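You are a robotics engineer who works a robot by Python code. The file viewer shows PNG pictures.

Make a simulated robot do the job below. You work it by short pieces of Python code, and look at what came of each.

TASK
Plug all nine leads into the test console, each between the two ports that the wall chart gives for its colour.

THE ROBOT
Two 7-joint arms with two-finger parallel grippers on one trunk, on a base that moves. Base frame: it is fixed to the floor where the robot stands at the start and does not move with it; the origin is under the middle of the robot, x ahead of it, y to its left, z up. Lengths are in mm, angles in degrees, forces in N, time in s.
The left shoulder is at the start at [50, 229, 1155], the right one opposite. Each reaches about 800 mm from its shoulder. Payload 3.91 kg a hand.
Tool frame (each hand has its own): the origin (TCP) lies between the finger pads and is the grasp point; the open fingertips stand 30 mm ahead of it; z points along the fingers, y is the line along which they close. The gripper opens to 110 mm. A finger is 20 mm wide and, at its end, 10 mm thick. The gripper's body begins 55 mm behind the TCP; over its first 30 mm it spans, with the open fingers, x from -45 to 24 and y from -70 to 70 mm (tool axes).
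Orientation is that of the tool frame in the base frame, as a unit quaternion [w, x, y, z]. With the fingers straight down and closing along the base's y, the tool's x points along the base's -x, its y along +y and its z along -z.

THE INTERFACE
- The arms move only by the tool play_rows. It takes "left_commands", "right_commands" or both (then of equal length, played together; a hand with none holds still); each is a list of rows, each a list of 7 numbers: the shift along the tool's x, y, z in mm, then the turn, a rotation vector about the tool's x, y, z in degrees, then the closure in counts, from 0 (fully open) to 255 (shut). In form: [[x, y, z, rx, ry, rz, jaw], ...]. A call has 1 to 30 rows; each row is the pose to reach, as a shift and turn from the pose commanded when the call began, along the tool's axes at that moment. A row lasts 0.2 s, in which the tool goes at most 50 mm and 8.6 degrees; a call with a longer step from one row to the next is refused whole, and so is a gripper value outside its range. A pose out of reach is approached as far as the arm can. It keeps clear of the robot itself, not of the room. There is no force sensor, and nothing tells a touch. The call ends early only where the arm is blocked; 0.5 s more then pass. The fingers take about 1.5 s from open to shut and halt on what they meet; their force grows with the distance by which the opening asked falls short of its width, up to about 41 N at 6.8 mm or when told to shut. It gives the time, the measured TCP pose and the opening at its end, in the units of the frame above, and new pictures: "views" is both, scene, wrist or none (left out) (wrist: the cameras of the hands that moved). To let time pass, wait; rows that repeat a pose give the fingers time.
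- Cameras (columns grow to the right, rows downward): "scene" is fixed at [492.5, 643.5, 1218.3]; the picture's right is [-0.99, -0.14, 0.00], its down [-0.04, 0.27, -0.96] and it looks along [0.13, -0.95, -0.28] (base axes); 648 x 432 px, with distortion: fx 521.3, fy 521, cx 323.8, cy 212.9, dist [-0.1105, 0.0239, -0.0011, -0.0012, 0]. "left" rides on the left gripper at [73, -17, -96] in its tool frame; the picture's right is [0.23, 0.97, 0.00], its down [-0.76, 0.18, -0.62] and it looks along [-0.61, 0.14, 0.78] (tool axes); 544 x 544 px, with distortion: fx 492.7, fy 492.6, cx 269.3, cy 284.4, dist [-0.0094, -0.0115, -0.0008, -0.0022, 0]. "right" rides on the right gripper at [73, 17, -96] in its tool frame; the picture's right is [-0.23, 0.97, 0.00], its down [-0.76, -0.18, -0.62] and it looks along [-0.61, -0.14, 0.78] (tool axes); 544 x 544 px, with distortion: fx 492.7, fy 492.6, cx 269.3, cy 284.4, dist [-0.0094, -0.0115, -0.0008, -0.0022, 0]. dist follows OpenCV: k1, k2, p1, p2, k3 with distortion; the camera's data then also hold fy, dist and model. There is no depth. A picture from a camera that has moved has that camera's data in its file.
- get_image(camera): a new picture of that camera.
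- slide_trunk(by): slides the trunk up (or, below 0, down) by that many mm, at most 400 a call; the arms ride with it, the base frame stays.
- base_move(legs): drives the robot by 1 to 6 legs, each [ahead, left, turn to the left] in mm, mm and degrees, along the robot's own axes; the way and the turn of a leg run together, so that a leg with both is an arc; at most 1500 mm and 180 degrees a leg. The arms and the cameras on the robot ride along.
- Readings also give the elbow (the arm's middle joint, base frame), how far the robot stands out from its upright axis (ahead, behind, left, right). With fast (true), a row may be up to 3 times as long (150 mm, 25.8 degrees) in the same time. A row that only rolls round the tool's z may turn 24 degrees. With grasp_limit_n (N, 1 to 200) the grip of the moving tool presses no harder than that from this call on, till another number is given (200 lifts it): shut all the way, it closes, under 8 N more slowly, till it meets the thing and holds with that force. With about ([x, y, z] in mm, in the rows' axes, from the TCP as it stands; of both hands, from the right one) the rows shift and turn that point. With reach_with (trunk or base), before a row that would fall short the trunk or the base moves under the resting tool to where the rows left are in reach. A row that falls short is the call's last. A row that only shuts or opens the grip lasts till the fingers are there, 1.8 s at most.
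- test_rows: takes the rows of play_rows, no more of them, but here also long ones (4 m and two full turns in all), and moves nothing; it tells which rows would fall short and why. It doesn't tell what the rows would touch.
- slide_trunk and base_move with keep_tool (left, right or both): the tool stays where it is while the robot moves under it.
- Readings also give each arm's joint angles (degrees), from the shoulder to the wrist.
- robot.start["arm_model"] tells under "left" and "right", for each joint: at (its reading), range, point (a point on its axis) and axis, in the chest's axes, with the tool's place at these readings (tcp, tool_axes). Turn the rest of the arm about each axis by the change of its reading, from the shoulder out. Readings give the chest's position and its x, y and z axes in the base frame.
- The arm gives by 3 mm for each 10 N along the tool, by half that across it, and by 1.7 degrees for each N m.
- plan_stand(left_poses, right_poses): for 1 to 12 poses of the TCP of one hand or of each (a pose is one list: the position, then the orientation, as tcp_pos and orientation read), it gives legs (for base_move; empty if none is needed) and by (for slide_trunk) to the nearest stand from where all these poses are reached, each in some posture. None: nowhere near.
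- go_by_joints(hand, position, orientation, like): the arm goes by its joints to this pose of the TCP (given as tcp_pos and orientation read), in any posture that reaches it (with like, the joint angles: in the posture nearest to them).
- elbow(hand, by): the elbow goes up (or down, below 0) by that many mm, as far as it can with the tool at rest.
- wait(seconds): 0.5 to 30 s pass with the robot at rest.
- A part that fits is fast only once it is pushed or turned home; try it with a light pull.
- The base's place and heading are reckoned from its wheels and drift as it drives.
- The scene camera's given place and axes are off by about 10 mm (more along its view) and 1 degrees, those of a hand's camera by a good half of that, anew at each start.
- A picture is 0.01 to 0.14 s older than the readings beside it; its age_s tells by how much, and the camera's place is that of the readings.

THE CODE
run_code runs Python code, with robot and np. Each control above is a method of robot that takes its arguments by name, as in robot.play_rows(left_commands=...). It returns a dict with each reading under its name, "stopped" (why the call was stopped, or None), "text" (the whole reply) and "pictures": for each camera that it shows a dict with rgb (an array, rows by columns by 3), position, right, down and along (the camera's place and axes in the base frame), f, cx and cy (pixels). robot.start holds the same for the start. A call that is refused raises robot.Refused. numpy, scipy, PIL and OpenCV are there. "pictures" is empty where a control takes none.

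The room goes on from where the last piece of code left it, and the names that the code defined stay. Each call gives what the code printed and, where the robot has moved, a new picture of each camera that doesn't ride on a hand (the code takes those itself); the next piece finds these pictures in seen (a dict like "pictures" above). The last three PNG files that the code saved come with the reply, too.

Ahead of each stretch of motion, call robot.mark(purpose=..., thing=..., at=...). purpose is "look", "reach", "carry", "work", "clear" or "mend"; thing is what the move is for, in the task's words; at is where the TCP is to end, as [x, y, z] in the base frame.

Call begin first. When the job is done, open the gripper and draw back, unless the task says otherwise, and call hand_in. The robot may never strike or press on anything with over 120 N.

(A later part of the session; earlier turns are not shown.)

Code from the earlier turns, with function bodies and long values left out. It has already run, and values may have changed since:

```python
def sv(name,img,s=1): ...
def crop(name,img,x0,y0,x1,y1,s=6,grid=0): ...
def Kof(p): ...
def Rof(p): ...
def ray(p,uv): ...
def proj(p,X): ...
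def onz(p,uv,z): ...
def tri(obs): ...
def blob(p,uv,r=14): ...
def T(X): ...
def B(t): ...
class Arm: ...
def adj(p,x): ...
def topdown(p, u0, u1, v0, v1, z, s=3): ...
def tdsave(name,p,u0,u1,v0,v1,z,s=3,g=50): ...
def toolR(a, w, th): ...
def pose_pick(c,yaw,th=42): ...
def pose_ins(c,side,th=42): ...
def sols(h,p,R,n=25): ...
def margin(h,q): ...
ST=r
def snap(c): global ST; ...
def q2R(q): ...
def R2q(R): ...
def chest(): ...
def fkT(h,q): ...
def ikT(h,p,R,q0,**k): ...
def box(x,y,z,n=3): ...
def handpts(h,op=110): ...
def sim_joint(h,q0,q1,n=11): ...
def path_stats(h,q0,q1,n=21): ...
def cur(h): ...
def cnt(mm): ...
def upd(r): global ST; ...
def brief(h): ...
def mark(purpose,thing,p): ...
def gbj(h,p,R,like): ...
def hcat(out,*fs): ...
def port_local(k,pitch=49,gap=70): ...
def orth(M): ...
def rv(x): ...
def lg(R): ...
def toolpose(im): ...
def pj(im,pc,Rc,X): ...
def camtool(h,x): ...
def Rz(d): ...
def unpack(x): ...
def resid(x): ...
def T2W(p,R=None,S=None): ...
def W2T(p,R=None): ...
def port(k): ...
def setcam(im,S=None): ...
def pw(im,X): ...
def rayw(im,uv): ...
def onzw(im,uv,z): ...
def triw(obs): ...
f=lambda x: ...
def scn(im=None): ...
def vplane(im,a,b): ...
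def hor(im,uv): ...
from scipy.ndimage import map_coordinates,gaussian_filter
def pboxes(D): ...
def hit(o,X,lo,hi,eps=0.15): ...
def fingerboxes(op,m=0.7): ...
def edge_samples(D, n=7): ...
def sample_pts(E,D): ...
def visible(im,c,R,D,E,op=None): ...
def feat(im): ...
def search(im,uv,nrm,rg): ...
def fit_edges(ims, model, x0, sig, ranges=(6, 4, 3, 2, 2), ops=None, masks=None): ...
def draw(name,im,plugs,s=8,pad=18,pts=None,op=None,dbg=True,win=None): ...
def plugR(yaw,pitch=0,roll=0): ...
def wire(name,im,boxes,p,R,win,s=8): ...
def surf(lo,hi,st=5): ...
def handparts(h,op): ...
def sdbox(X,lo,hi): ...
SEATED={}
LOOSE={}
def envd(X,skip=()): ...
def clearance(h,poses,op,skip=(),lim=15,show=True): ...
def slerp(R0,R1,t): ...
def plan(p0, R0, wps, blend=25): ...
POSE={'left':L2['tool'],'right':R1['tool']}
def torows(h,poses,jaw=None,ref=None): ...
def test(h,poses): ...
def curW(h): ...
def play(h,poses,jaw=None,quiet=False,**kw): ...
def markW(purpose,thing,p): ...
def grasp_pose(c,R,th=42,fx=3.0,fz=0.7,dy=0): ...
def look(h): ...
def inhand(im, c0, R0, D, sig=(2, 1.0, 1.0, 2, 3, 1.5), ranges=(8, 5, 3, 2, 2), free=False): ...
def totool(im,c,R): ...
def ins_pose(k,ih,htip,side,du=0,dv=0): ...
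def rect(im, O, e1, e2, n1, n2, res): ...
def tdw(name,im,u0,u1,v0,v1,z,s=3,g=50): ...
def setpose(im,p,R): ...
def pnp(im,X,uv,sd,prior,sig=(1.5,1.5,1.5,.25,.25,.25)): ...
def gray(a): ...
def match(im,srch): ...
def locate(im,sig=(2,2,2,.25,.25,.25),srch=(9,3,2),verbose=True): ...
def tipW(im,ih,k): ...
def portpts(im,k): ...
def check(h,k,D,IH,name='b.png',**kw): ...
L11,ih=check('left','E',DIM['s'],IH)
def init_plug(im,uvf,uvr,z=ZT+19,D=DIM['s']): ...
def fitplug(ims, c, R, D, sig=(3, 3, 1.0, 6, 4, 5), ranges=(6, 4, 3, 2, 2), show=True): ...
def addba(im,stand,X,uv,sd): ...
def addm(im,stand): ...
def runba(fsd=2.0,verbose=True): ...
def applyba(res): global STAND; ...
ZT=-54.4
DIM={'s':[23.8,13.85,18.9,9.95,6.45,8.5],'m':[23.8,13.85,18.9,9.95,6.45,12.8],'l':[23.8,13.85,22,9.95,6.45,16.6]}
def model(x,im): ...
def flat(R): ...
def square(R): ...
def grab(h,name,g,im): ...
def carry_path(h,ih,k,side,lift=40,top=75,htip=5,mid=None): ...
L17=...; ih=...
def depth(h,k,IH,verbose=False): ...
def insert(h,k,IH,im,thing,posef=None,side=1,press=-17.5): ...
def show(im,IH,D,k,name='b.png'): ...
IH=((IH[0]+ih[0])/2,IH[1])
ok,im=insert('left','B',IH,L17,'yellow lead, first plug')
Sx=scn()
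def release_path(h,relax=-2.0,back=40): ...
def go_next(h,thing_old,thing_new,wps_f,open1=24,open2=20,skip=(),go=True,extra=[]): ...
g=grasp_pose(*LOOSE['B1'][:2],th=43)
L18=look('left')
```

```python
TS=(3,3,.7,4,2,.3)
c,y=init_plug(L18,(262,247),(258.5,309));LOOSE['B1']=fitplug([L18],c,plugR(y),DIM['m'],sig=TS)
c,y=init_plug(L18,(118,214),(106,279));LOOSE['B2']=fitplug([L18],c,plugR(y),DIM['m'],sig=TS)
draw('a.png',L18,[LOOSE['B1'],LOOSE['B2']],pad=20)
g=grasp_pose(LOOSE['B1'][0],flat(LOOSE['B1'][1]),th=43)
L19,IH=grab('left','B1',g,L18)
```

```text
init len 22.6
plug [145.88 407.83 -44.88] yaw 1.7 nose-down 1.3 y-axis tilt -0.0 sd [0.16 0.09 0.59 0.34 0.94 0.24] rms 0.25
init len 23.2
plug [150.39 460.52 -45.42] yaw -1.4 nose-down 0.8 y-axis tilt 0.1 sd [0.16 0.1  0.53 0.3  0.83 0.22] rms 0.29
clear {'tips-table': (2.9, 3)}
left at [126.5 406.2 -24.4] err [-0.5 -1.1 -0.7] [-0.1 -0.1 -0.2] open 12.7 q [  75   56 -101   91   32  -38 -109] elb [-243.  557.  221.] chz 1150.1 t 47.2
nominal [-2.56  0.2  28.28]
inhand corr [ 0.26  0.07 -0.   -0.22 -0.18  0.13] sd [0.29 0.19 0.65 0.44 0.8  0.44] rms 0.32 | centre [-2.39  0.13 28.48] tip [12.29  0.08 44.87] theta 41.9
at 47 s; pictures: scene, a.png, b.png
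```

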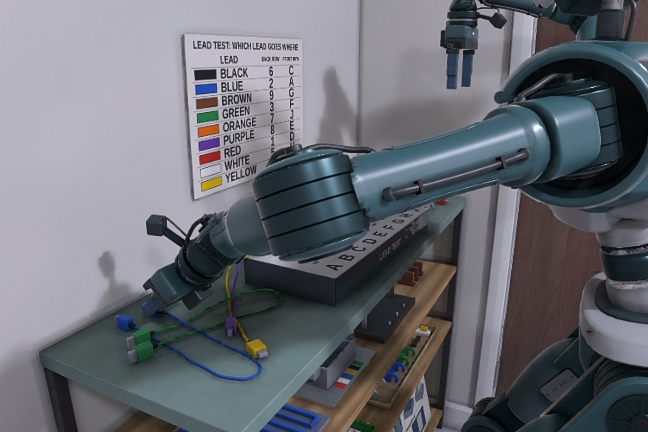

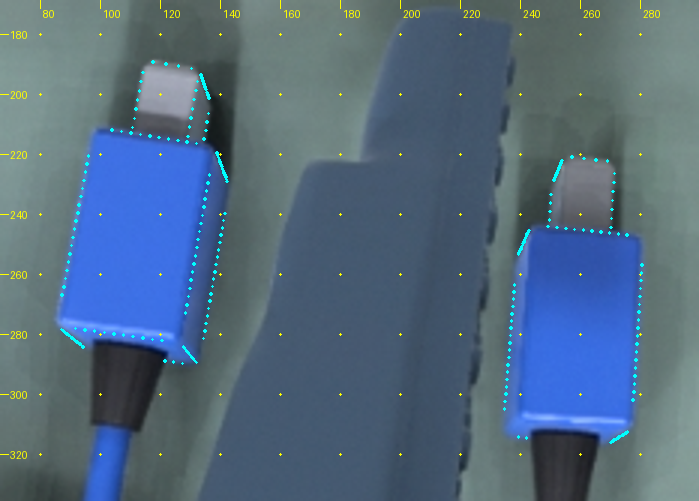

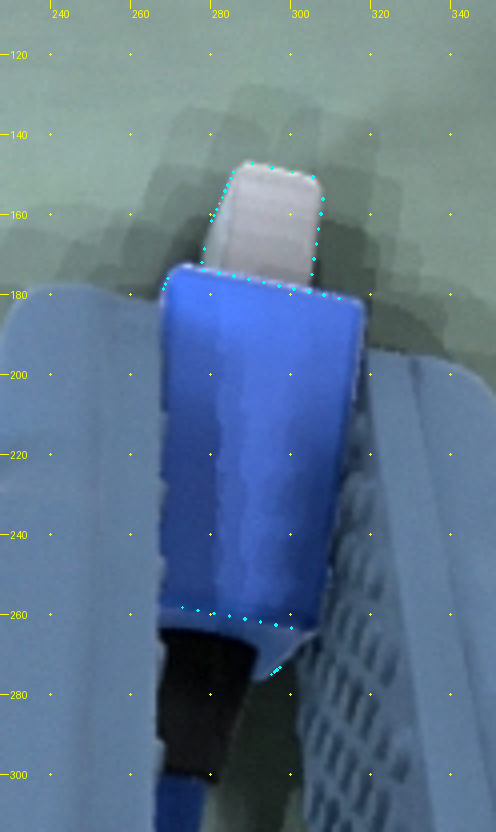

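```python
def setth(ih,th):
    s=np.sign(ih[1][1,1]);t=np.radians(th);a=np.array([np.sin(t),0,np.cos(t)]);y=np.array([0,s,0.]);return (ih[0],np.array([a,y,np.cross(a,y)]).T)
IH=setth(IH,42.6)
LOOSE.pop('B1')
def carry(h,IH,k,side,D,thing,**kw):
    path=carry_path(h,IH,k,side,**kw);clearance(h,path,13);r=test(h,path)
    if 'every row' not in r['text']: return None,None
    markW('carry',thing+', to port '+k,path[-1][0]); play(h,path)
    im=look(h);locate(im);ih=inhand(im,*IH,D,sig=(2,.4,1,.5,2,.7),ranges=(4,3,2,2))
    print('tip',tipW(im,IH,k),'refit',tipW(im,ih,k)); show(im,ih,D,k); sv('a.png',im['rgb']); return im,ih
im,ih=carry('left',IH,'A',1,DIM['m'],'blue lead, first plug',lift=50)
```

```text
clear {}
test: every row is in reach
left at [-35.4 216.9  46.7] err [-0.2 -0.6  0.3] [ 0.1  0.1 -0.2] open 12.5 q [ 76  56 -88 106 113 -53 -54] elb [-241.  558.  230.] chz 1152.2 t 51.7
locate [-0.22  0.67 -0.02 -0.16 -0.01 -0.08] sd [0.25 0.49 0.31 0.16 0.13 0.12] pA:0.2 gB:0.4 p1:0.2 g2:0.4 p2:0.5 g3:0.2
inhand corr [ 0.37 -0.1  -0.61  0.05 -0.48 -0.06] sd [0.29 0.19 0.64 0.49 0.76 0.52] rms 0.24 | centre [-2.59  0.23 29.17] tip [12.44  0.26 45.24] theta 43.1
tip [-0.84  0.12  5.82] refit [-0.72 -0.31  5.46]
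at 52 s; pictures: scene, b.png, a.png
```

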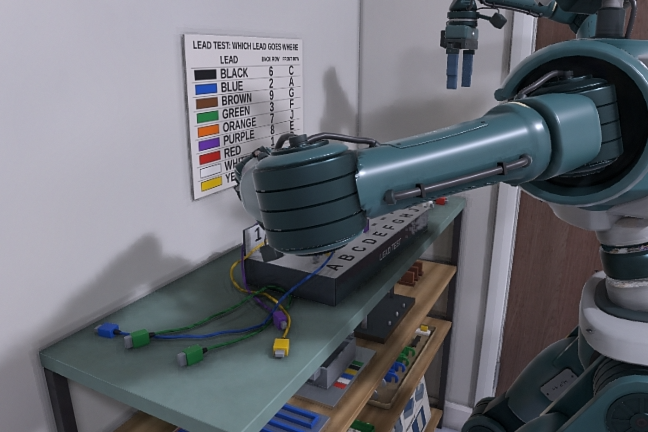

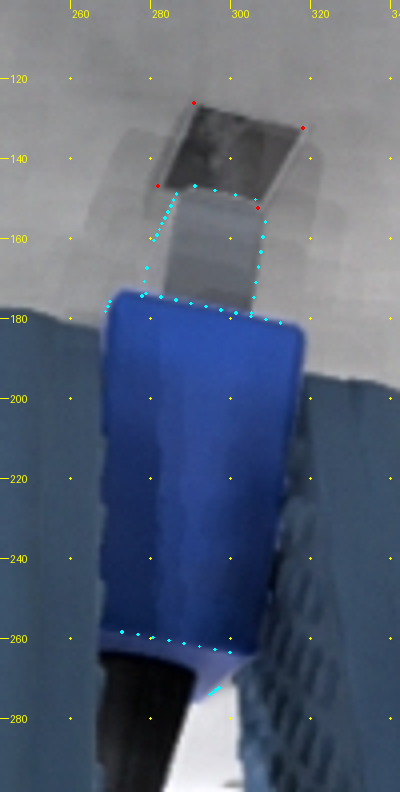

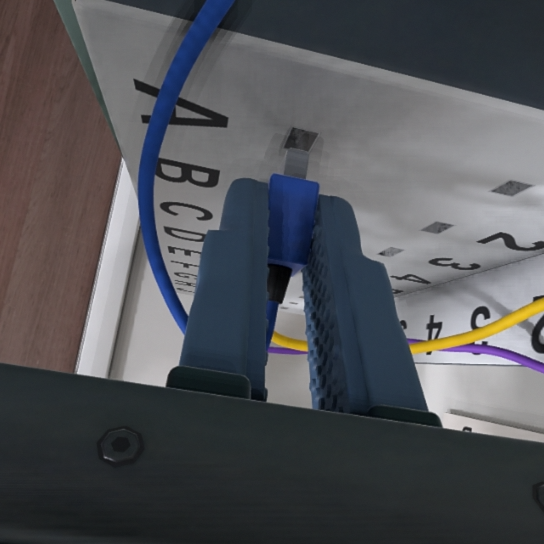

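```python
IH=(np.array([(IH[0][0]*2+ih[0][0])/3,0.0,(IH[0][2]*2+ih[0][2])/3]),IH[1])
ok,im=insert('left','A',IH,im,'blue lead, first plug')
Sx=scn();crop('a.png',Sx['rgb'],80,230,350,390,5,10);tdw('b.png',Sx,-130,220,220,580,ZT+8,2.5,20)
```

```text
tip [ 0.04 -0.42 -2.81] cmd [ 0.  0. -5.] nfeat 5 open 12.5
  tip [  0.05  -0.91 -10.32] cmd [  0.    0.  -17.5] nfeat 5 open 12.5
  tip [ -0.    -0.92 -10.32] cmd [ 0.    0.   -8.32] nfeat 5 open 12.5
HOLDS
at 54 s; pictures: scene, a.png, b.png
```

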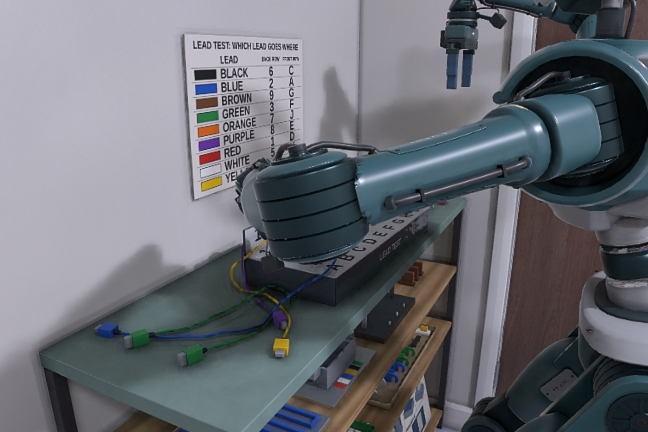

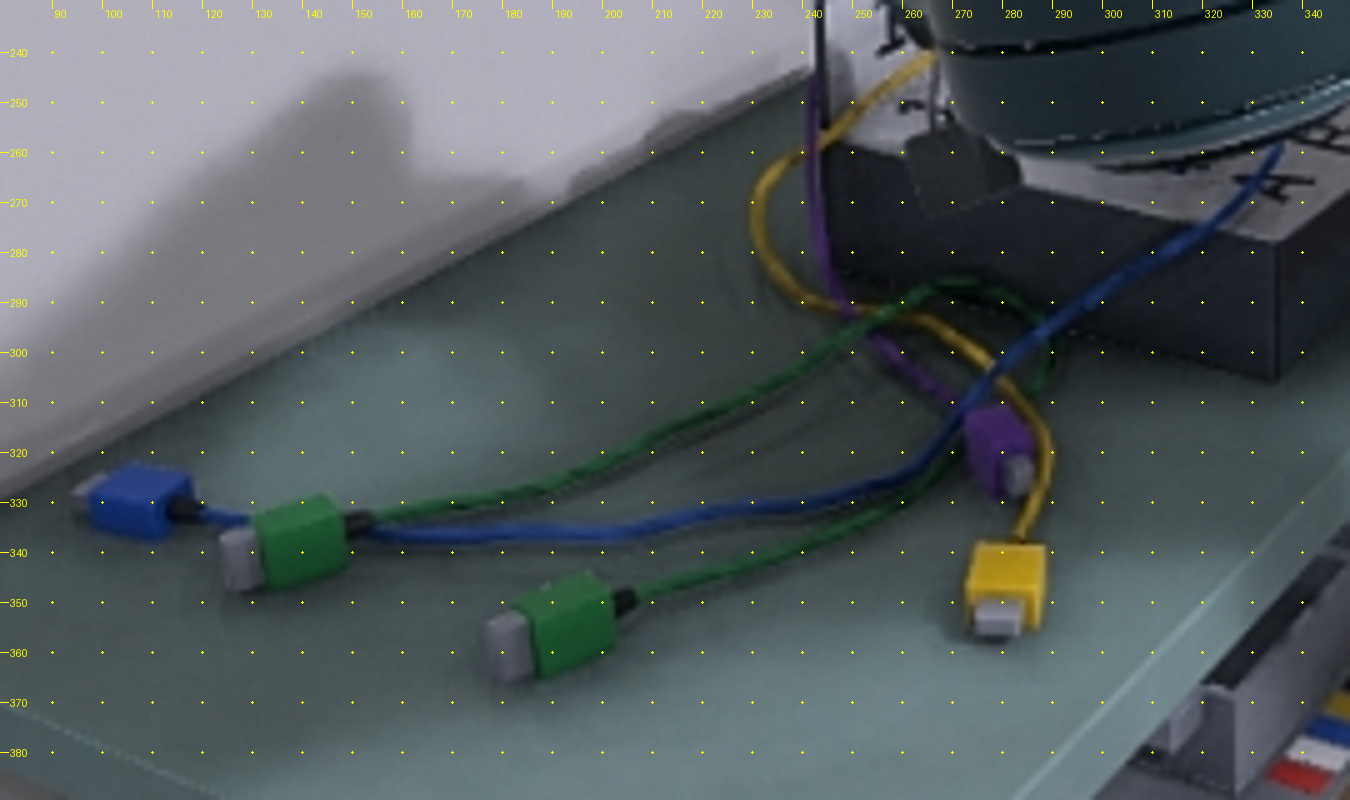

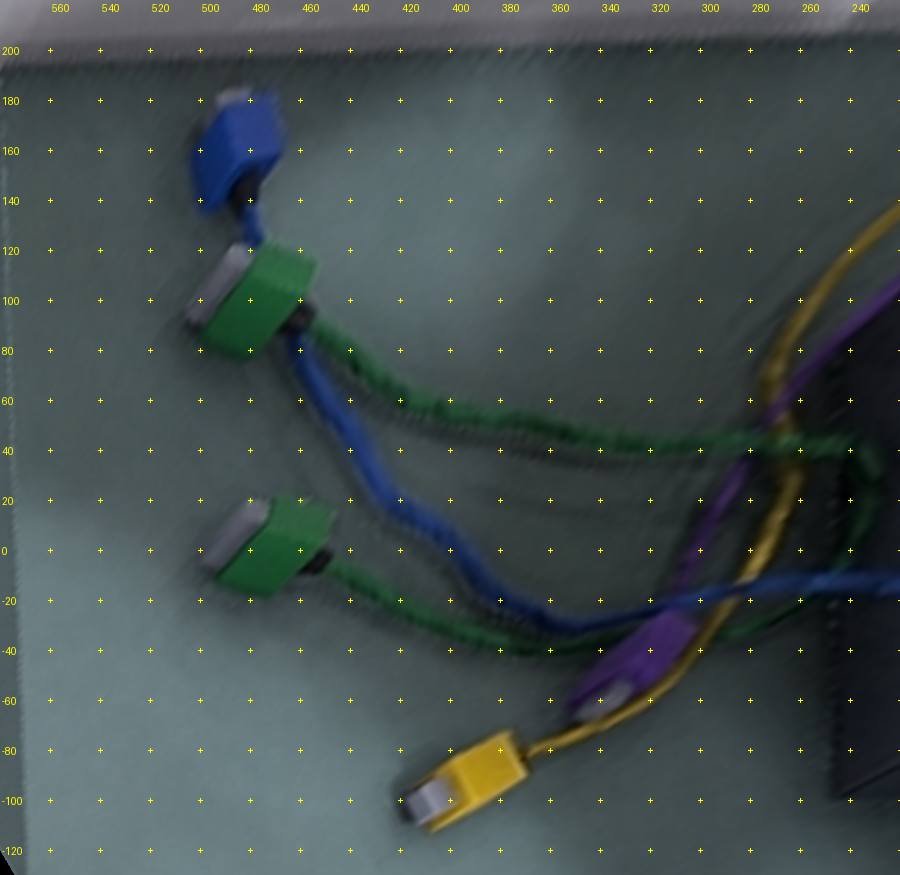

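```python
SEATED['A']='blue'
LOOSE.update(B2=(np.array([160,485,-47.]),plugR(15,0,90),DIM['m']),G1=(np.array([100,478,-43.]),plugR(68),DIM['l']),G2=(np.array([2,472,-43.]),plugR(68),DIM['l']),P2=(np.array([-42,330,-45.]),plugR(145),DIM['s']),Y2=(np.array([-90,390,-47.]),plugR(115,0,90),DIM['m']))
g=grasp_pose(*LOOSE['G1'][:2],th=43)
ok=go_next('left','blue lead, first plug','green lead, first plug',lambda b,R:[(b+[20,70,55],slerp(R,g[1],.35),40,50),(g[0]+[-5,-15,85],g[1],35,20),(g[0]+[0,0,45],g[1],16)],open2=30,skip=('A','G1'),extra=[g])
im=look('left');sv('a.png',im['rgb'],2)
```

```text
clear {'tips-table': (4.8, 16), 'tips-console': (14.7, 0)}
test: every row is in reach
left at [ 91.9 461.   22.2] err [-1.   0.6 -1. ] [-0.  -0.   0.5] open 29.5 q [  91   41 -115   84   50  -87  -59] elb [-178.  501.  273.] chz 1150.3 t 58.9
at 59 s; pictures: scene, a.png
```

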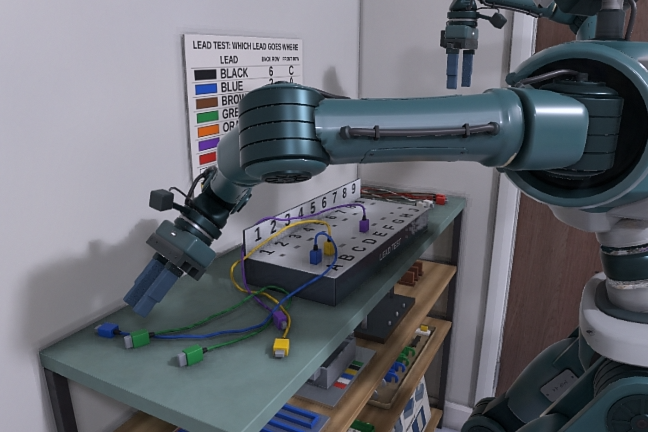

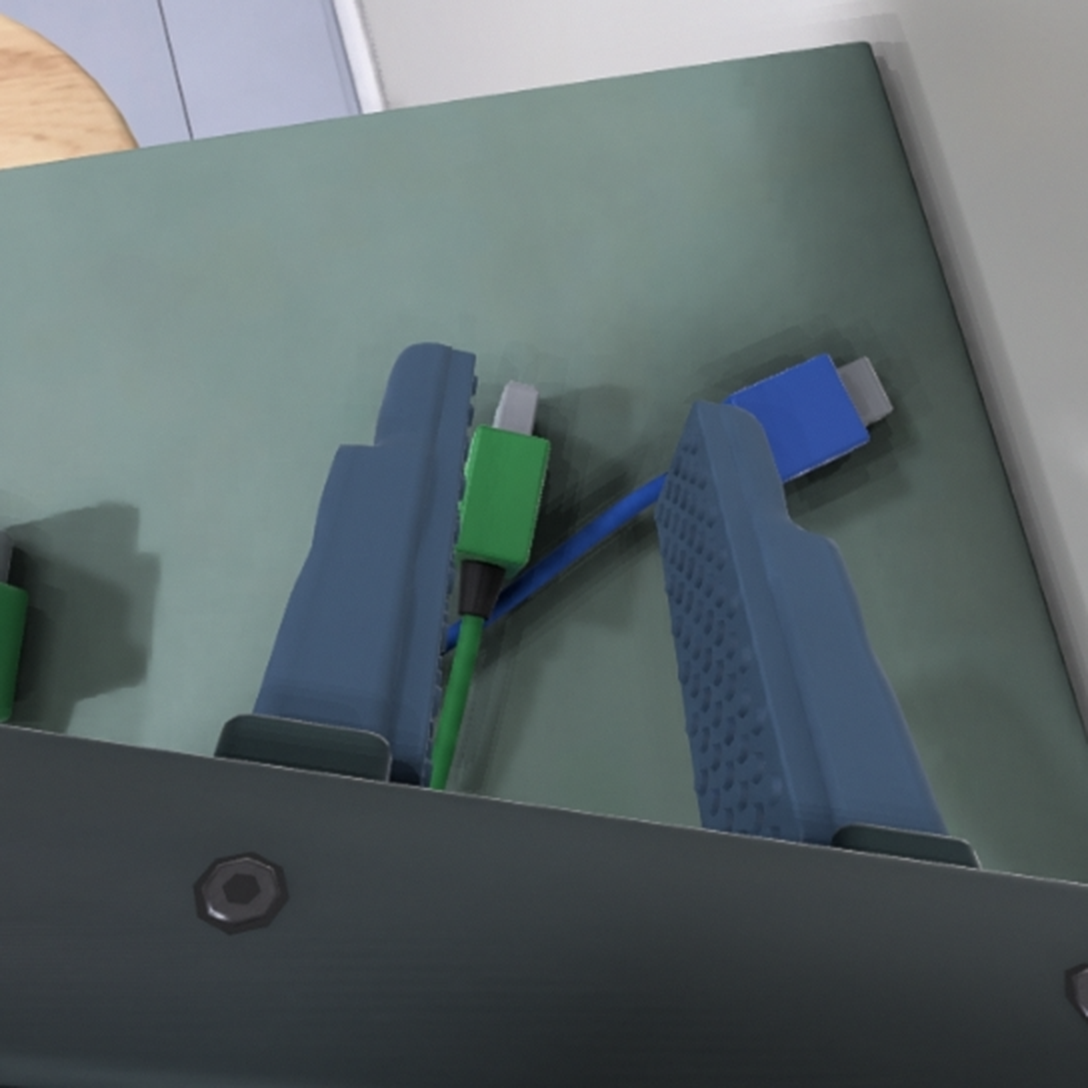

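```python
L20=im;Sx=scn()
c,y=init_plug(L20,(257,216),(247,281),z=ZT+23)
def modelT(x,im): return np.array([x[0],x[1],ZT+x[5]/2])+(x[9:12] if im['cam']=='scene' else 0),plugR(x[2]),x[3:9]
x,s,e=fit_edges([L20,Sx],modelT,np.r_[c[:2],y,DIM['l'],0,0,0],[3,3,4,.2,.2,3,.3,.4,1,4,4,2],ranges=(5,3,2,1.5,1.5));print(x,e,'\n',s)
G=modelT(x,L20);draw('c1.png',Sx,[modelT(x,Sx)],s=14,pad=10)
c,y=init_plug(L20,(424,197),(371,220),z=ZT+14)
def modelF(x,im): return np.array([x[0],x[1],ZT+x[4]/2]),plugR(x[2],0,90),x[3:9]
x,s,e=fit_edges([L20],modelF,np.r_[c[:2],y,DIM['m']],[3,3,4,1,.2,3,.5,.4,1],ranges=(5,3,2,1.5,1.5));print(x,e,'\n',s)
draw('c2.png',L20,[G,modelF(x,L20)],pad=10);hcat('a.png','c1.png','c2.png')
```

```text
init len 23.9
[ 94.82 482.02  67.14  23.71  13.94  18.85   9.86   6.25  16.53   0.76  -1.63   0.75] 0.24999567305266865 
 [0.15 0.15 0.41 0.14 0.16 0.65 0.23 0.18 0.82 2.1  1.66 1.48]
init len 25.1
[157.55 487.22  13.48  23.68  13.84  20.11  10.2    6.52  12.86] 0.18204171201080796 
 [0.46 0.14 0.39 0.91 0.2  0.14 0.21 0.39 0.23]
at 59 s; pictures: a.png
```

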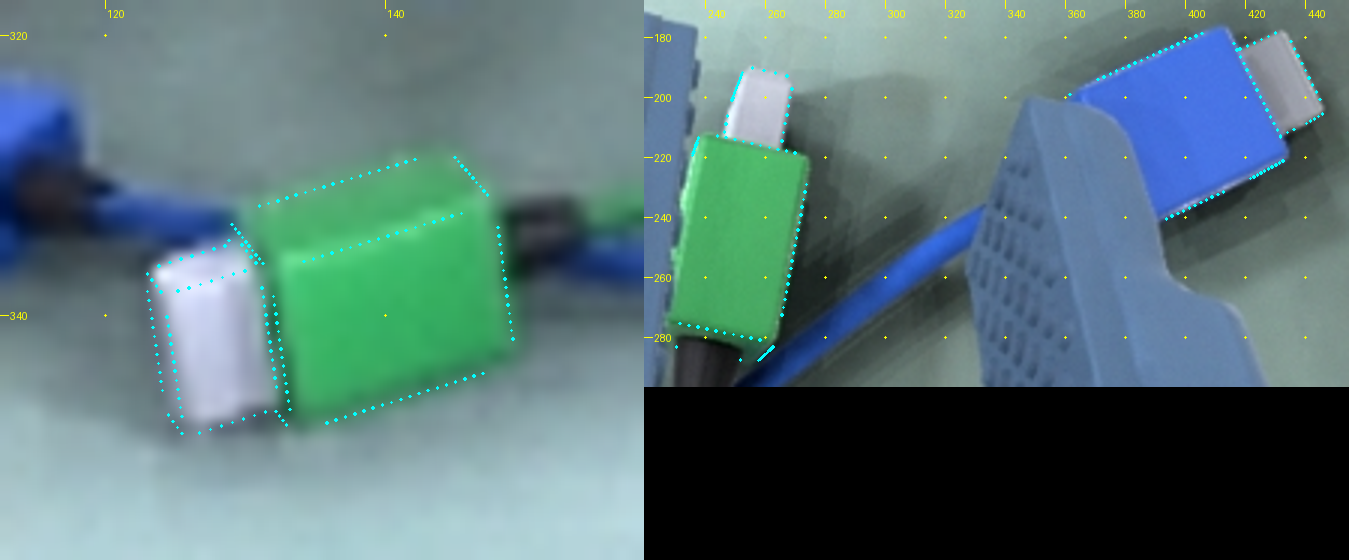

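```python
DIM['l']=[23.8,13.85,18.9,9.95,6.35,16.4]
LOOSE['G1']=fitplug([L20],G[0],G[1],DIM['l'],sig=TS); LOOSE['B2']=modelF(x,L20)
def grab(h,name,g,im,op=None,Rn=None):
    c,R,D=LOOSE[name]; POSE[h]=im['tool']
    p=POSE[h][0]; up=min(20,max(0,(p-g[0])[2]-4))
    path=plan(*POSE[h],[(g[0]+[0,0,up],g[1],14,6),(*g,10)])
    clearance(h,path,op or ST[h+'_opening'],skip=(name,))
    play(h,path,cnt(op) if op else None,quiet=True); play(h,[path[-1]],255)
    im2=look(h); cn=g[1].T@(c-g[0]);Rn=g[1].T@R;cn[1]=0.05; print('nominal',cn)
    Rn=squareany(Rn)
    ih=inhand(im2,cn,Rn,D,sig=hsig(Rn,(3,.3,1.2,.5,2.5,.7)))
    pt,Rt=im2['tool'];draw('b.png',im2,[(pt+Rt@ih[0],Rt@ih[1],D)],pad=40)
    return im2,ih
def squareany(R):
    a=R[:,0].copy();a[1]=0;a/=np.linalg.norm(a)
    if abs(R[1,1])>abs(R[1,2]): y=np.array([0,np.sign(R[1,1]),0.]);return np.array([a,y,np.cross(a,y)]).T
    z=np.array([0,np.sign(R[1,2]),0.]);return np.array([a,np.cross(z,a),z]).T
def hsig(R,s): return s if abs(R[1,1])>.5 else (s[0],s[2],s[1],s[3],s[5],s[4])
LOOSE['G1']=(LOOSE['G1'][0],flat(LOOSE['G1'][1]),DIM['l'])
g=grasp_pose(*LOOSE['G1'][:2],th=43,fz=2.0)
im,IH=grab('left','G1',g,L20,op=20)
```

```text
plug [ 94.88 482.01 -45.19] yaw 67.2 nose-down 0.2 y-axis tilt 0.0 sd [0.19 0.23 0.64 0.38 1.24 0.28] rms 0.25
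clear {'tips-table': (3.9, 3)}
left at [ 88.2 463.6 -22.9] err [ 0.6 -1.  -0.2] [ 0.1 -0.1 -0.2] open 12.5 q [  86   40 -116   82   47  -83  -57] elb [-175.  498.  249.] chz 1150.3 t 60.8
nominal [-3.51  0.05 29.17]
inhand corr [ 0.07  0.12 -0.62 -0.18  0.39  0.18] sd [0.25 0.18 0.61 0.43 0.92 0.42] rms 0.33 | centre [-3.91 -0.07 29.64] tip [10.98 -0.13 45.84] theta 42.6
at 61 s; pictures: scene, b.png
```

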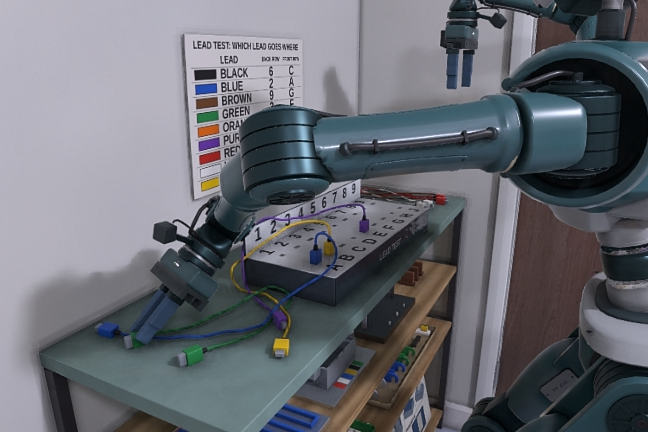

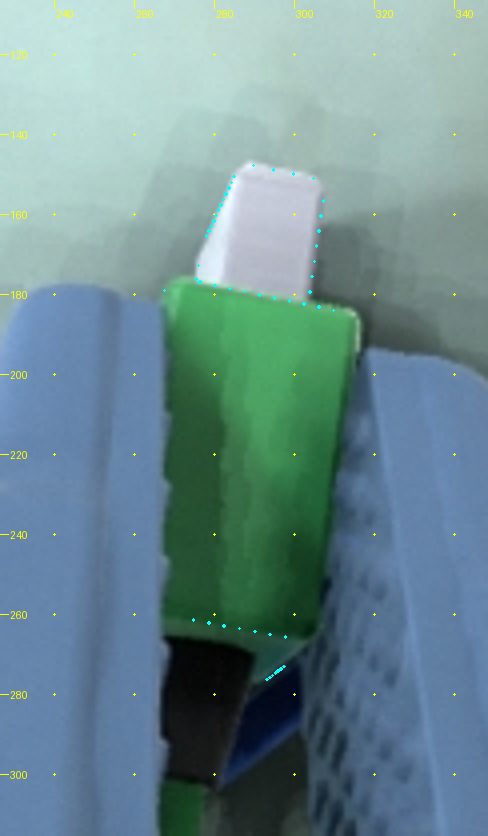

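```python
def carry_path(h,ih,k,side,lift=40,top=75,htip=5,mid=None,app=None,posef=None,frac=.4):
    p,R=POSE[h];hov=posef(htip) if posef else ins_pose(k,ih,htip,side); zt=hov[0][2]+top*0.7
    a=p+[0,0,lift]; m=p+(hov[0]-p)*0.3; m[2]=max(zt+25,a[2]+20)
    if mid is not None: m=np.array(mid,float)
    if app is None: end=[(hov[0]+[0,0,top*0.8],hov[1],32,25),(hov[0]+[0,0,12],hov[1],16,5),(*hov,8)]
    else:
        o=np.array([app[0],app[1],0.]); end=[(hov[0]+o+[0,0,top*0.9],hov[1],32,25),(hov[0]+o*0.85+[0,0,8],hov[1],18,12),(*hov,10)]
    return plan(p,R,[(a,R,18,20),(m,slerp(R,hov[1],frac),35,60)]+end)
def carry(h,IH,k,side,D,thing,go=True,**kw):
    path=carry_path(h,IH,k,side,**kw);op=ST[h+'_opening']
    pf=kw.get('posef') or (lambda z:ins_pose(k,IH,z,side))
    clearance(h,path+[pf(-10)],op);r=test(h,path+[pf(-10)])
    if 'every row' not in r['text'] or not go: return None,None
    markW('carry',thing+', to port '+k,path[-1][0]); play(h,path)
    im=look(h);locate(im);ih=inhand(im,*IH,D,sig=hsig(IH[1],(2,.3,1,.5,2,.7)),ranges=(4,3,2,2))
    print('tip',tipW(im,IH,k),'refit',tipW(im,ih,k)); show(im,ih,D,k); sv('a.png',im['rgb']); return im,ih
IH=(IH[0]+IH[1][:,2]*0.4,IH[1])
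LOOSE.pop('G1')
carry('left',IH,'3',1,DIM['l'],'green lead, first plug',app=(0,36),lift=55,go=False)
```

```text
clear {'tips-console': (2.3, 20), 'body-plate': (4.8, 20)}
test: every row is in reach
at 61 s; pictures: scene
```

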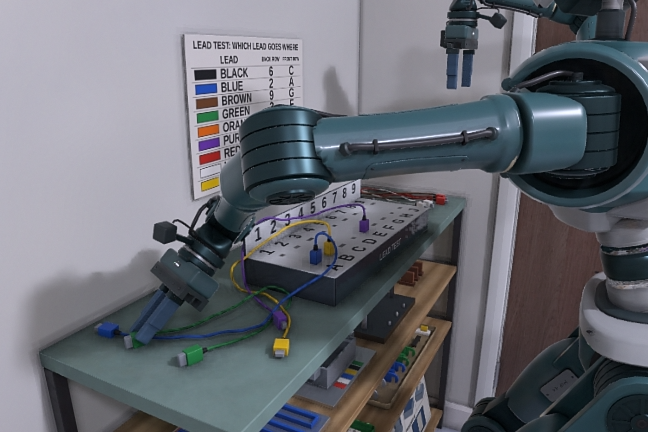

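```python
im,ih=carry('left',IH,'3',1,DIM['l'],'green lead, first plug',app=(0,36),lift=55)
```

```text
clear {'tips-console': (2.3, 20), 'body-plate': (4.8, 20)}
test: every row is in reach
left at [ 34.6 121.5  44.9] err [-0.6  0.7 -1.3] [ 0.2  0.1 -0.2] open 12.5 q [ 75  35 -84  87 108 -56 -49] elb [-166.  470.  207.] chz 1150.4 t 65.3
locate [ 0.29 -0.37  1.13  0.12 -0.26  0.12] sd [0.17 0.28 0.19 0.07 0.11 0.06] pC:0.5 pD:0.4 gE:0.8 pG:0.1 pH:0.3 pJ:0.2 g3:0.4
inhand corr [ 0.28 -0.07 -0.7   0.01 -1.37 -0.36] sd [0.27 0.19 0.59 0.48 0.83 0.45] rms 0.31 | centre [-3.94  0.   30.06] tip [11.34  0.07 45.89] theta 44.0
tip [-1.01  0.28  4.58] refit [-0.81  0.11  4.3 ]
at 65 s; pictures: scene, b.png, a.png
```

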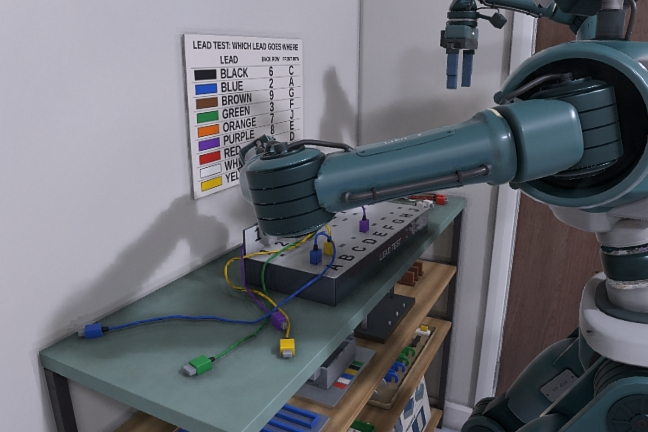

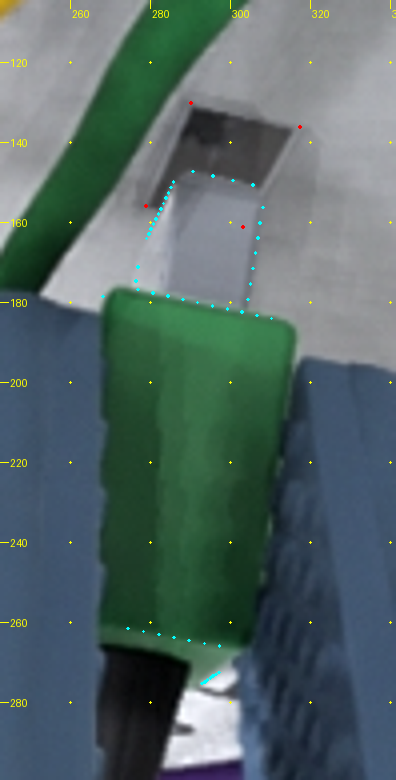

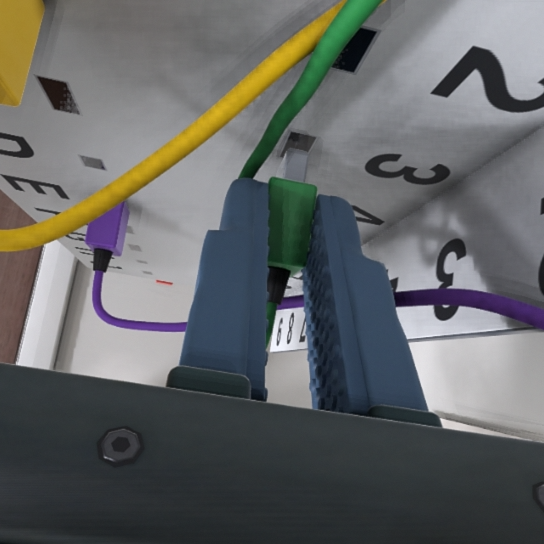

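```python
def cordpt(im,uv,dia=3.8,rg=16):
    # centre and width of a cord near a pixel, by colour
    F=im['rgb'].astype(float);col=F[uv[1]-1:uv[1]+2,uv[0]-1:uv[0]+2].mean((0,1));ch=col/col.sum()
    C=F/(F.sum(2,keepdims=True)+1e-6);dd=np.linalg.norm(C-ch,axis=2);thr=np.linalg.norm(ch-1/3)*0.5
    best=None
    for a in np.radians(np.arange(0,180,10)):
        n=np.array([np.cos(a),np.sin(a)]);ts=np.arange(-rg*2,rg*2.01,.25);v=map_coordinates(dd,[uv[1]+ts*n[1],uv[0]+ts*n[0]],order=1)<thr
        i=j=len(ts)//2
        while i>0 and v[i-1]:i-=1
        while j<len(ts)-1 and v[j+1]:j+=1
        w=ts[j]-ts[i]+.25
        if best is None or w<best[0]:best=(w,np.array(uv)+n*(ts[i]+ts[j])/2)
    w,c=best;r=rayw(im,c);return im['pc']+r*(dia*im['f']/w)/(r@im['Rc'][:,2]),w
for uv in[(340,35),(320,60),(295,100),(275,128),(258,157),(250,170)]: print(uv,*cordpt(im,uv))
print('boot cord',cordpt(L20,(232,345)))
print(port('3'))
```

```text
(340, 35) [ 28.04 171.32  16.16] 25.0
(320, 60) [ 27.49 162.03  14.71] 22.25
(295, 100) [ 26.76 142.19  11.25] 18.0
(275, 128) [ 25.44 121.35   7.6 ] 15.0
(258, 157) [ 23.38 104.05   8.44] 13.25
(250, 170) [22.44 89.17  6.62] 12.0
boot cord (array([ 78.73, 449.23, -25.15]), np.float64(11.5))
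[35.1  98.25  0.  ]
at 65 s; pictures: none, as the robot has not moved
```

```python
ok,im=insert('left','3',IH,im,'green lead, first plug');sv('a.png',im['rgb'])
```

```text
tip [-0.06 -0.65 -2.88] cmd [ 0.  0. -5.] nfeat 9 open 12.5
  tip [-0.04 -1.1  -9.59] cmd [  0.    0.  -17.5] nfeat 5 open 12.5
  tip [-0.08 -0.78 -9.51] cmd [ 0.    0.   -7.59] nfeat 7 open 12.5
HOLDS
at 68 s; pictures: scene, a.png
```

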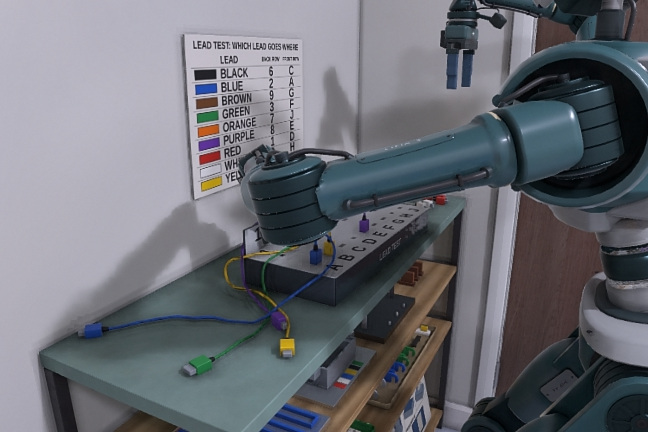

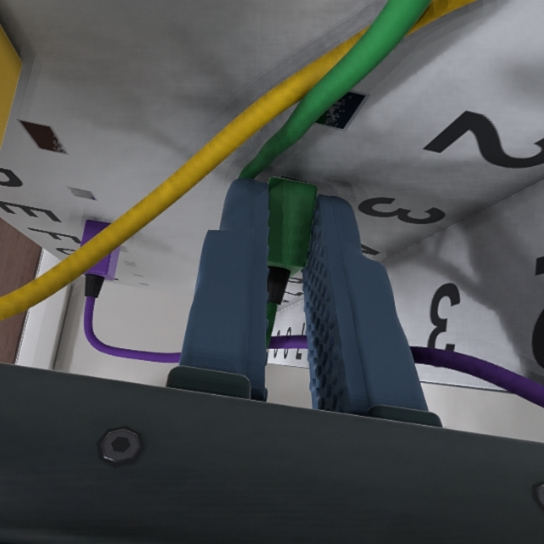

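```python
print(locate(im))
def bodyfit(im,IH,D,k):
    D2=list(D);D2[3]=0.01
    ih=inhand(im,*IH,D2,sig=hsig(IH[1],(2,.2,.3,.3,.5,.3)),ranges=(3,2,2)); print('body-only tip',tipW(im,ih,k)); return ih
ih=bodyfit(im,IH,DIM['l'],'3')
for j in (L11,): 
    j2=dict(j);j2.pop('tool0',None);setcam(j2);locate(j2);bodyfit(j2,(np.array([-2.45,0,28.8]),setth(IH,44.3)[1]),DIM['s'],'E')
crop('a.png',np.clip(im['rgb']*1.6,0,255),220,130,350,230,9,10)
```

```text
locate [-0.78 -0.69 -0.71 -0.   -0.1   0.03] sd [0.24 0.51 0.3  0.09 0.17 0.08] pC:0.3 pD:0.3 gE:0.7 gF:0.4 pG:0.3 pH:0.6 g3:1.0
[-0.78 -0.69 -0.71 -0.   -0.1   0.03]
inhand corr [-0.22 -0.02 -0.05 -0.01  0.11  0.03] sd [0.14 0.19 0.28 0.3  0.46 0.3 ] rms 0.42 | centre [-3.81 -0.05 29.24] tip [11.06 -0.13 45.47] theta 42.5
body-only tip [-0.07 -0.87 -9.28]
locate [ 0.1   0.08 -0.26 -0.07  0.09 -0.03] sd [0.1  0.29 0.15 0.12 0.1  0.08] gD:0.9 pD:0.4 gE:0.1 gF:0.6 p5:1.0 g6:0.4 g7:0.4
inhand corr [-0.5   0.04 -0.02  0.02 -0.19 -0.01] sd [0.13 0.18 0.28 0.3  0.46 0.29] rms 0.31 | centre [-2.82 -0.04 28.45] tip [12.6  -0.03 44.15] theta 44.5
body-only tip [-0.07 -1.14 -9.98]
at 68 s; pictures: a.png
```

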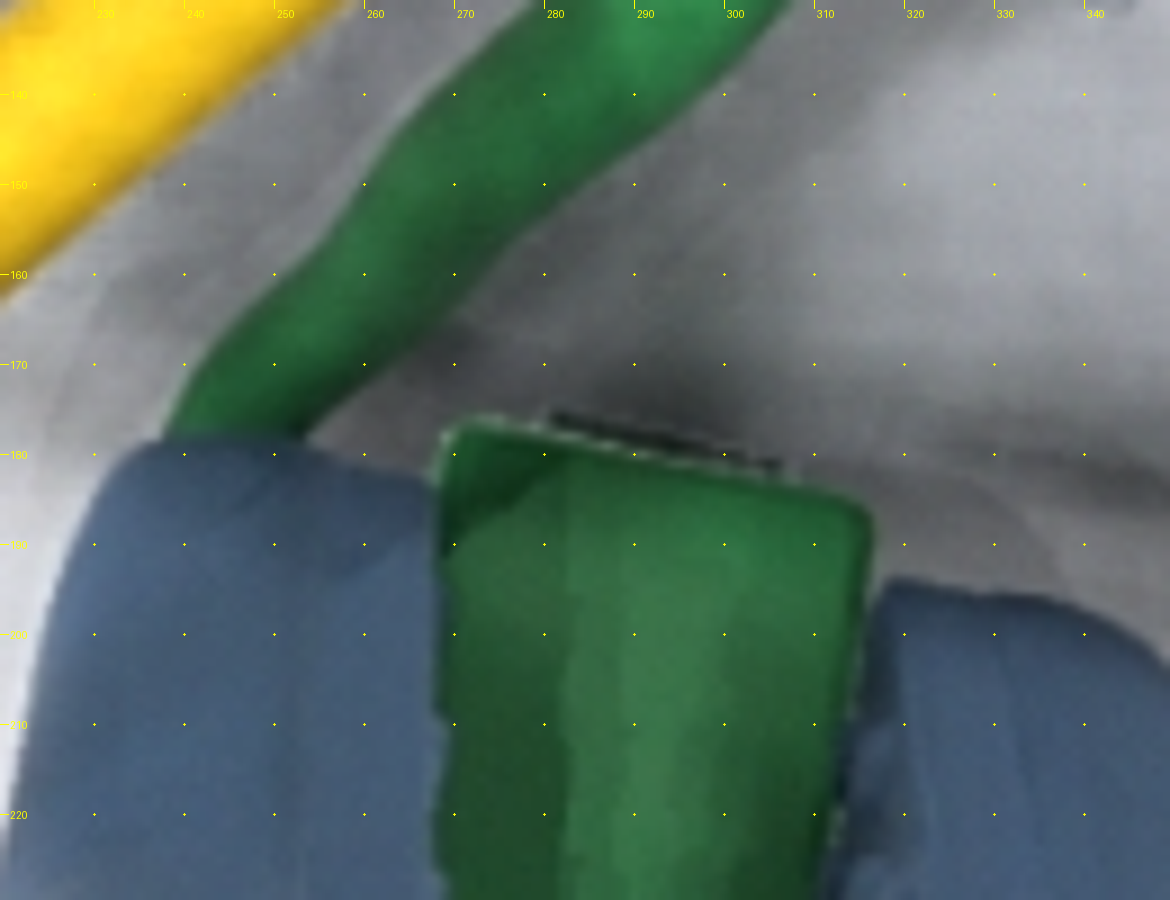

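```python
markW('mend','green lead, first plug, regrip higher and press home',ins_pose('3',IH,-6,1)[0])
ps=ins_pose('3',IH,-5.8,1,dv=-0.4)
play('left',[POSE['left']],cnt(18),quiet=True);play('left',[ps],quiet=True);play('left',[ps],255,quiet=True)
im=look('left');locate(im)
IH2=inhand(im,IH[0]+IH[1][:,0]*3.5,IH[1],[23.8,13.85,18.9,0.01,6,16],sig=(3,.2,.5,.3,.5,.3),ranges=(8,4,3,2));print(tipW(im,IH2,'3'))
p,R=POSE['left']
markW('work','green lead, first plug, into port 3',p+[0,0,-1])
play('left',plan(p,R,[(p+[0,0,-8.5],R,3.5)]),quiet=True);im,t=depth('left','3',IH2)
play('left',plan(*POSE['left'],[(p+[0,0,1.2],R,5)]),quiet=True);im,t=depth('left','3',IH2)
crop('a.png',np.clip(im['rgb']*1.6,0,255),220,130,350,230,7,10)
```

```text
locate [ 0.62  0.49 -0.81  0.02 -0.13  0.05] sd [0.24 0.48 0.3  0.08 0.16 0.08] pC:0.4 pD:0.4 gE:0.7 gF:0.4 pG:0.4 pH:0.9 g3:1.1
inhand corr [-0.22 -0.05 -0.13 -0.03  0.1   0.02] sd [0.19 0.12 0.43 0.3  0.47 0.29] rms 0.44 | centre [-1.49 -0.03 31.87] tip [13.38 -0.1  48.09] theta 42.5
[-0.04 -0.92 -9.31]
  tip [ -0.01  -1.   -10.2 ] cmd [  0.04  -0.56 -17.58] nfeat 7 open 12.6
  tip [ -0.03  -0.89 -10.2 ] cmd [ 0.04 -0.56 -7.88] nfeat 7 open 12.6
at 71 s; pictures: scene, a.png
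```

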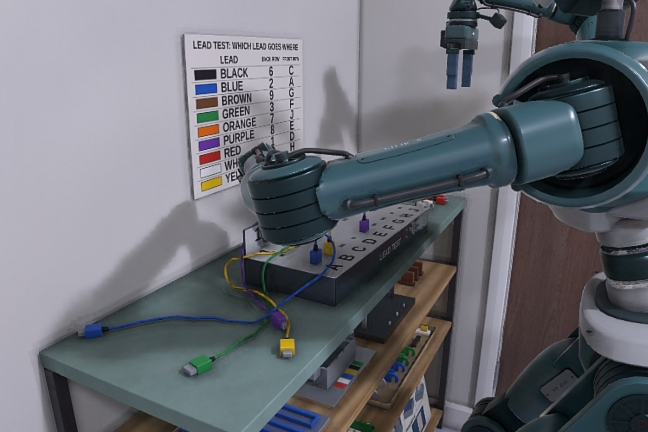

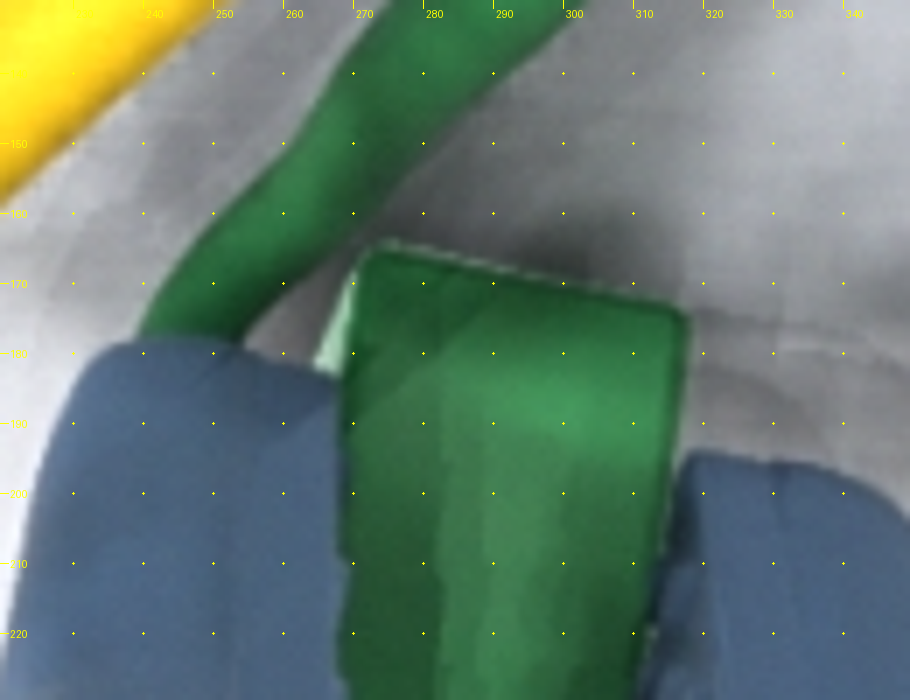

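```python
SEATED['3']='green'
Sx=scn();crop('a.png',Sx['rgb'],170,215,360,385,6,10);tdw('b.png',Sx,-150,220,220,580,ZT+8,2.2,20)
```

```text
at 71 s; pictures: a.png, b.png
```

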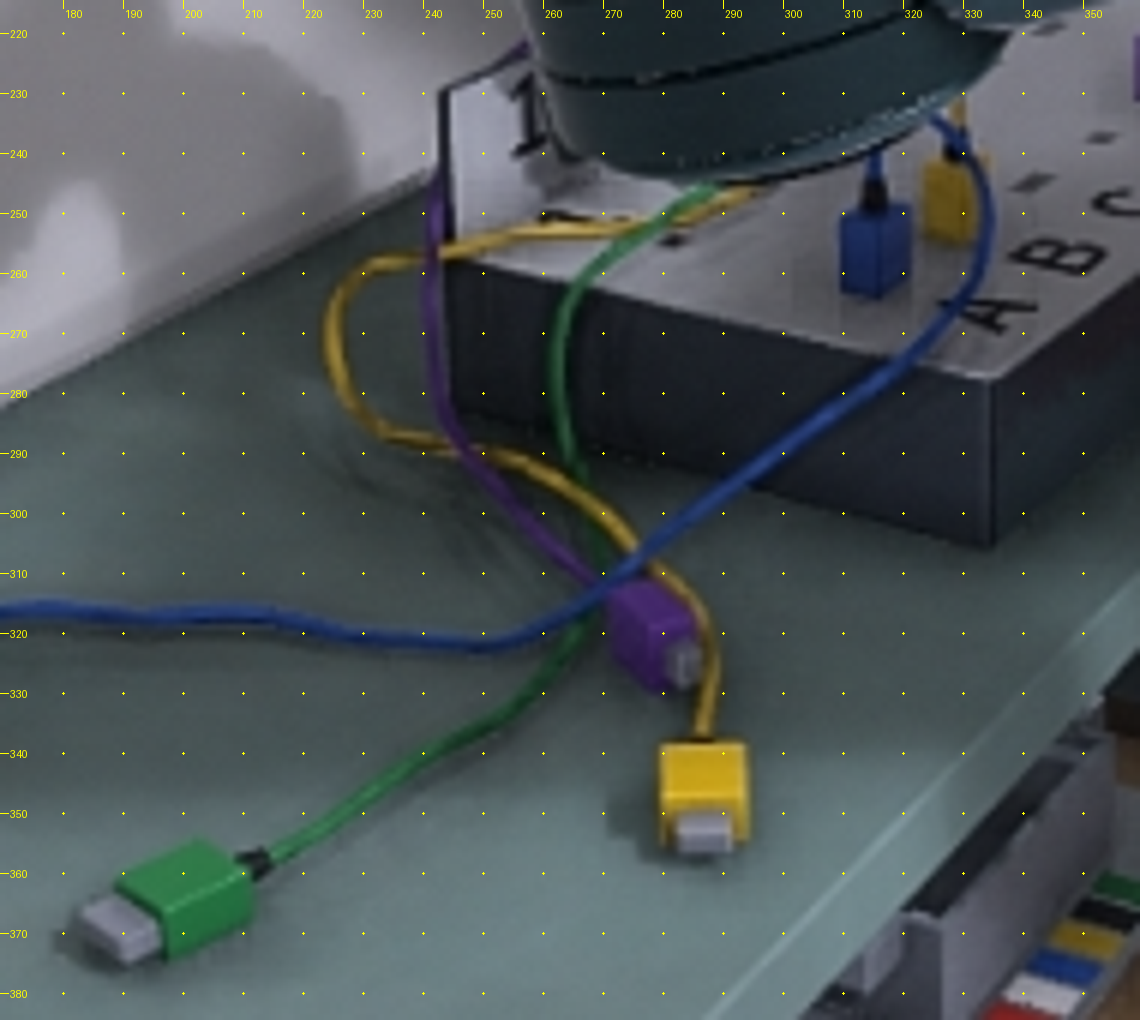

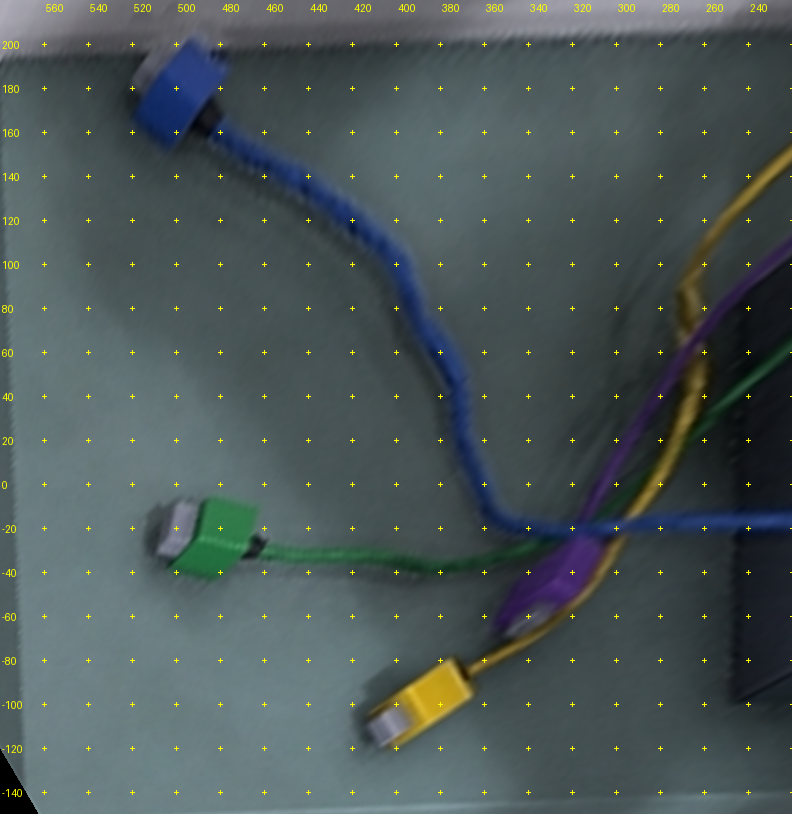

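```python
LOOSE.update(B2=(np.array([178,503,-47.]),plugR(45,0,90),DIM['m']),G2=(np.array([-24,485,-47.]),plugR(80,0,90),DIM['l']),P2=(np.array([-44,333,-45.]),plugR(148),DIM['s']),Y2=(np.array([-97,388,-47.]),plugR(122,0,90),DIM['m']))
g=grasp_pose(*LOOSE['P2'][:2],th=47,fx=1)
ok=go_next('left','green lead, first plug','purple lead, second plug',lambda b,R:[(b+[-10,60,65],slerp(R,g[1],.35),40,50),(g[0]+[0,-10,115],g[1],35,20),(g[0]+[0,0,60],g[1],16)],open1=22,open2=40,skip=('3','P2'),extra=[g])
im=look('left');sv('a.png',im['rgb'],2)
```

```text
clear {'tips-table': (3.3, 18), 'body-console': (14.3, 18), 'fing-plate': (14.8, 0)}
test: every row is in reach
left at [-27.2 322.7  37.7] err [ 0.3 -0.   0. ] [-0.7  0.2 -0. ] open 39.7 q [  96   24 -121   71  113 -108    9] elb [-136.  425.  296.] chz 1148.4 t 75.9
at 76 s; pictures: scene, a.png
```

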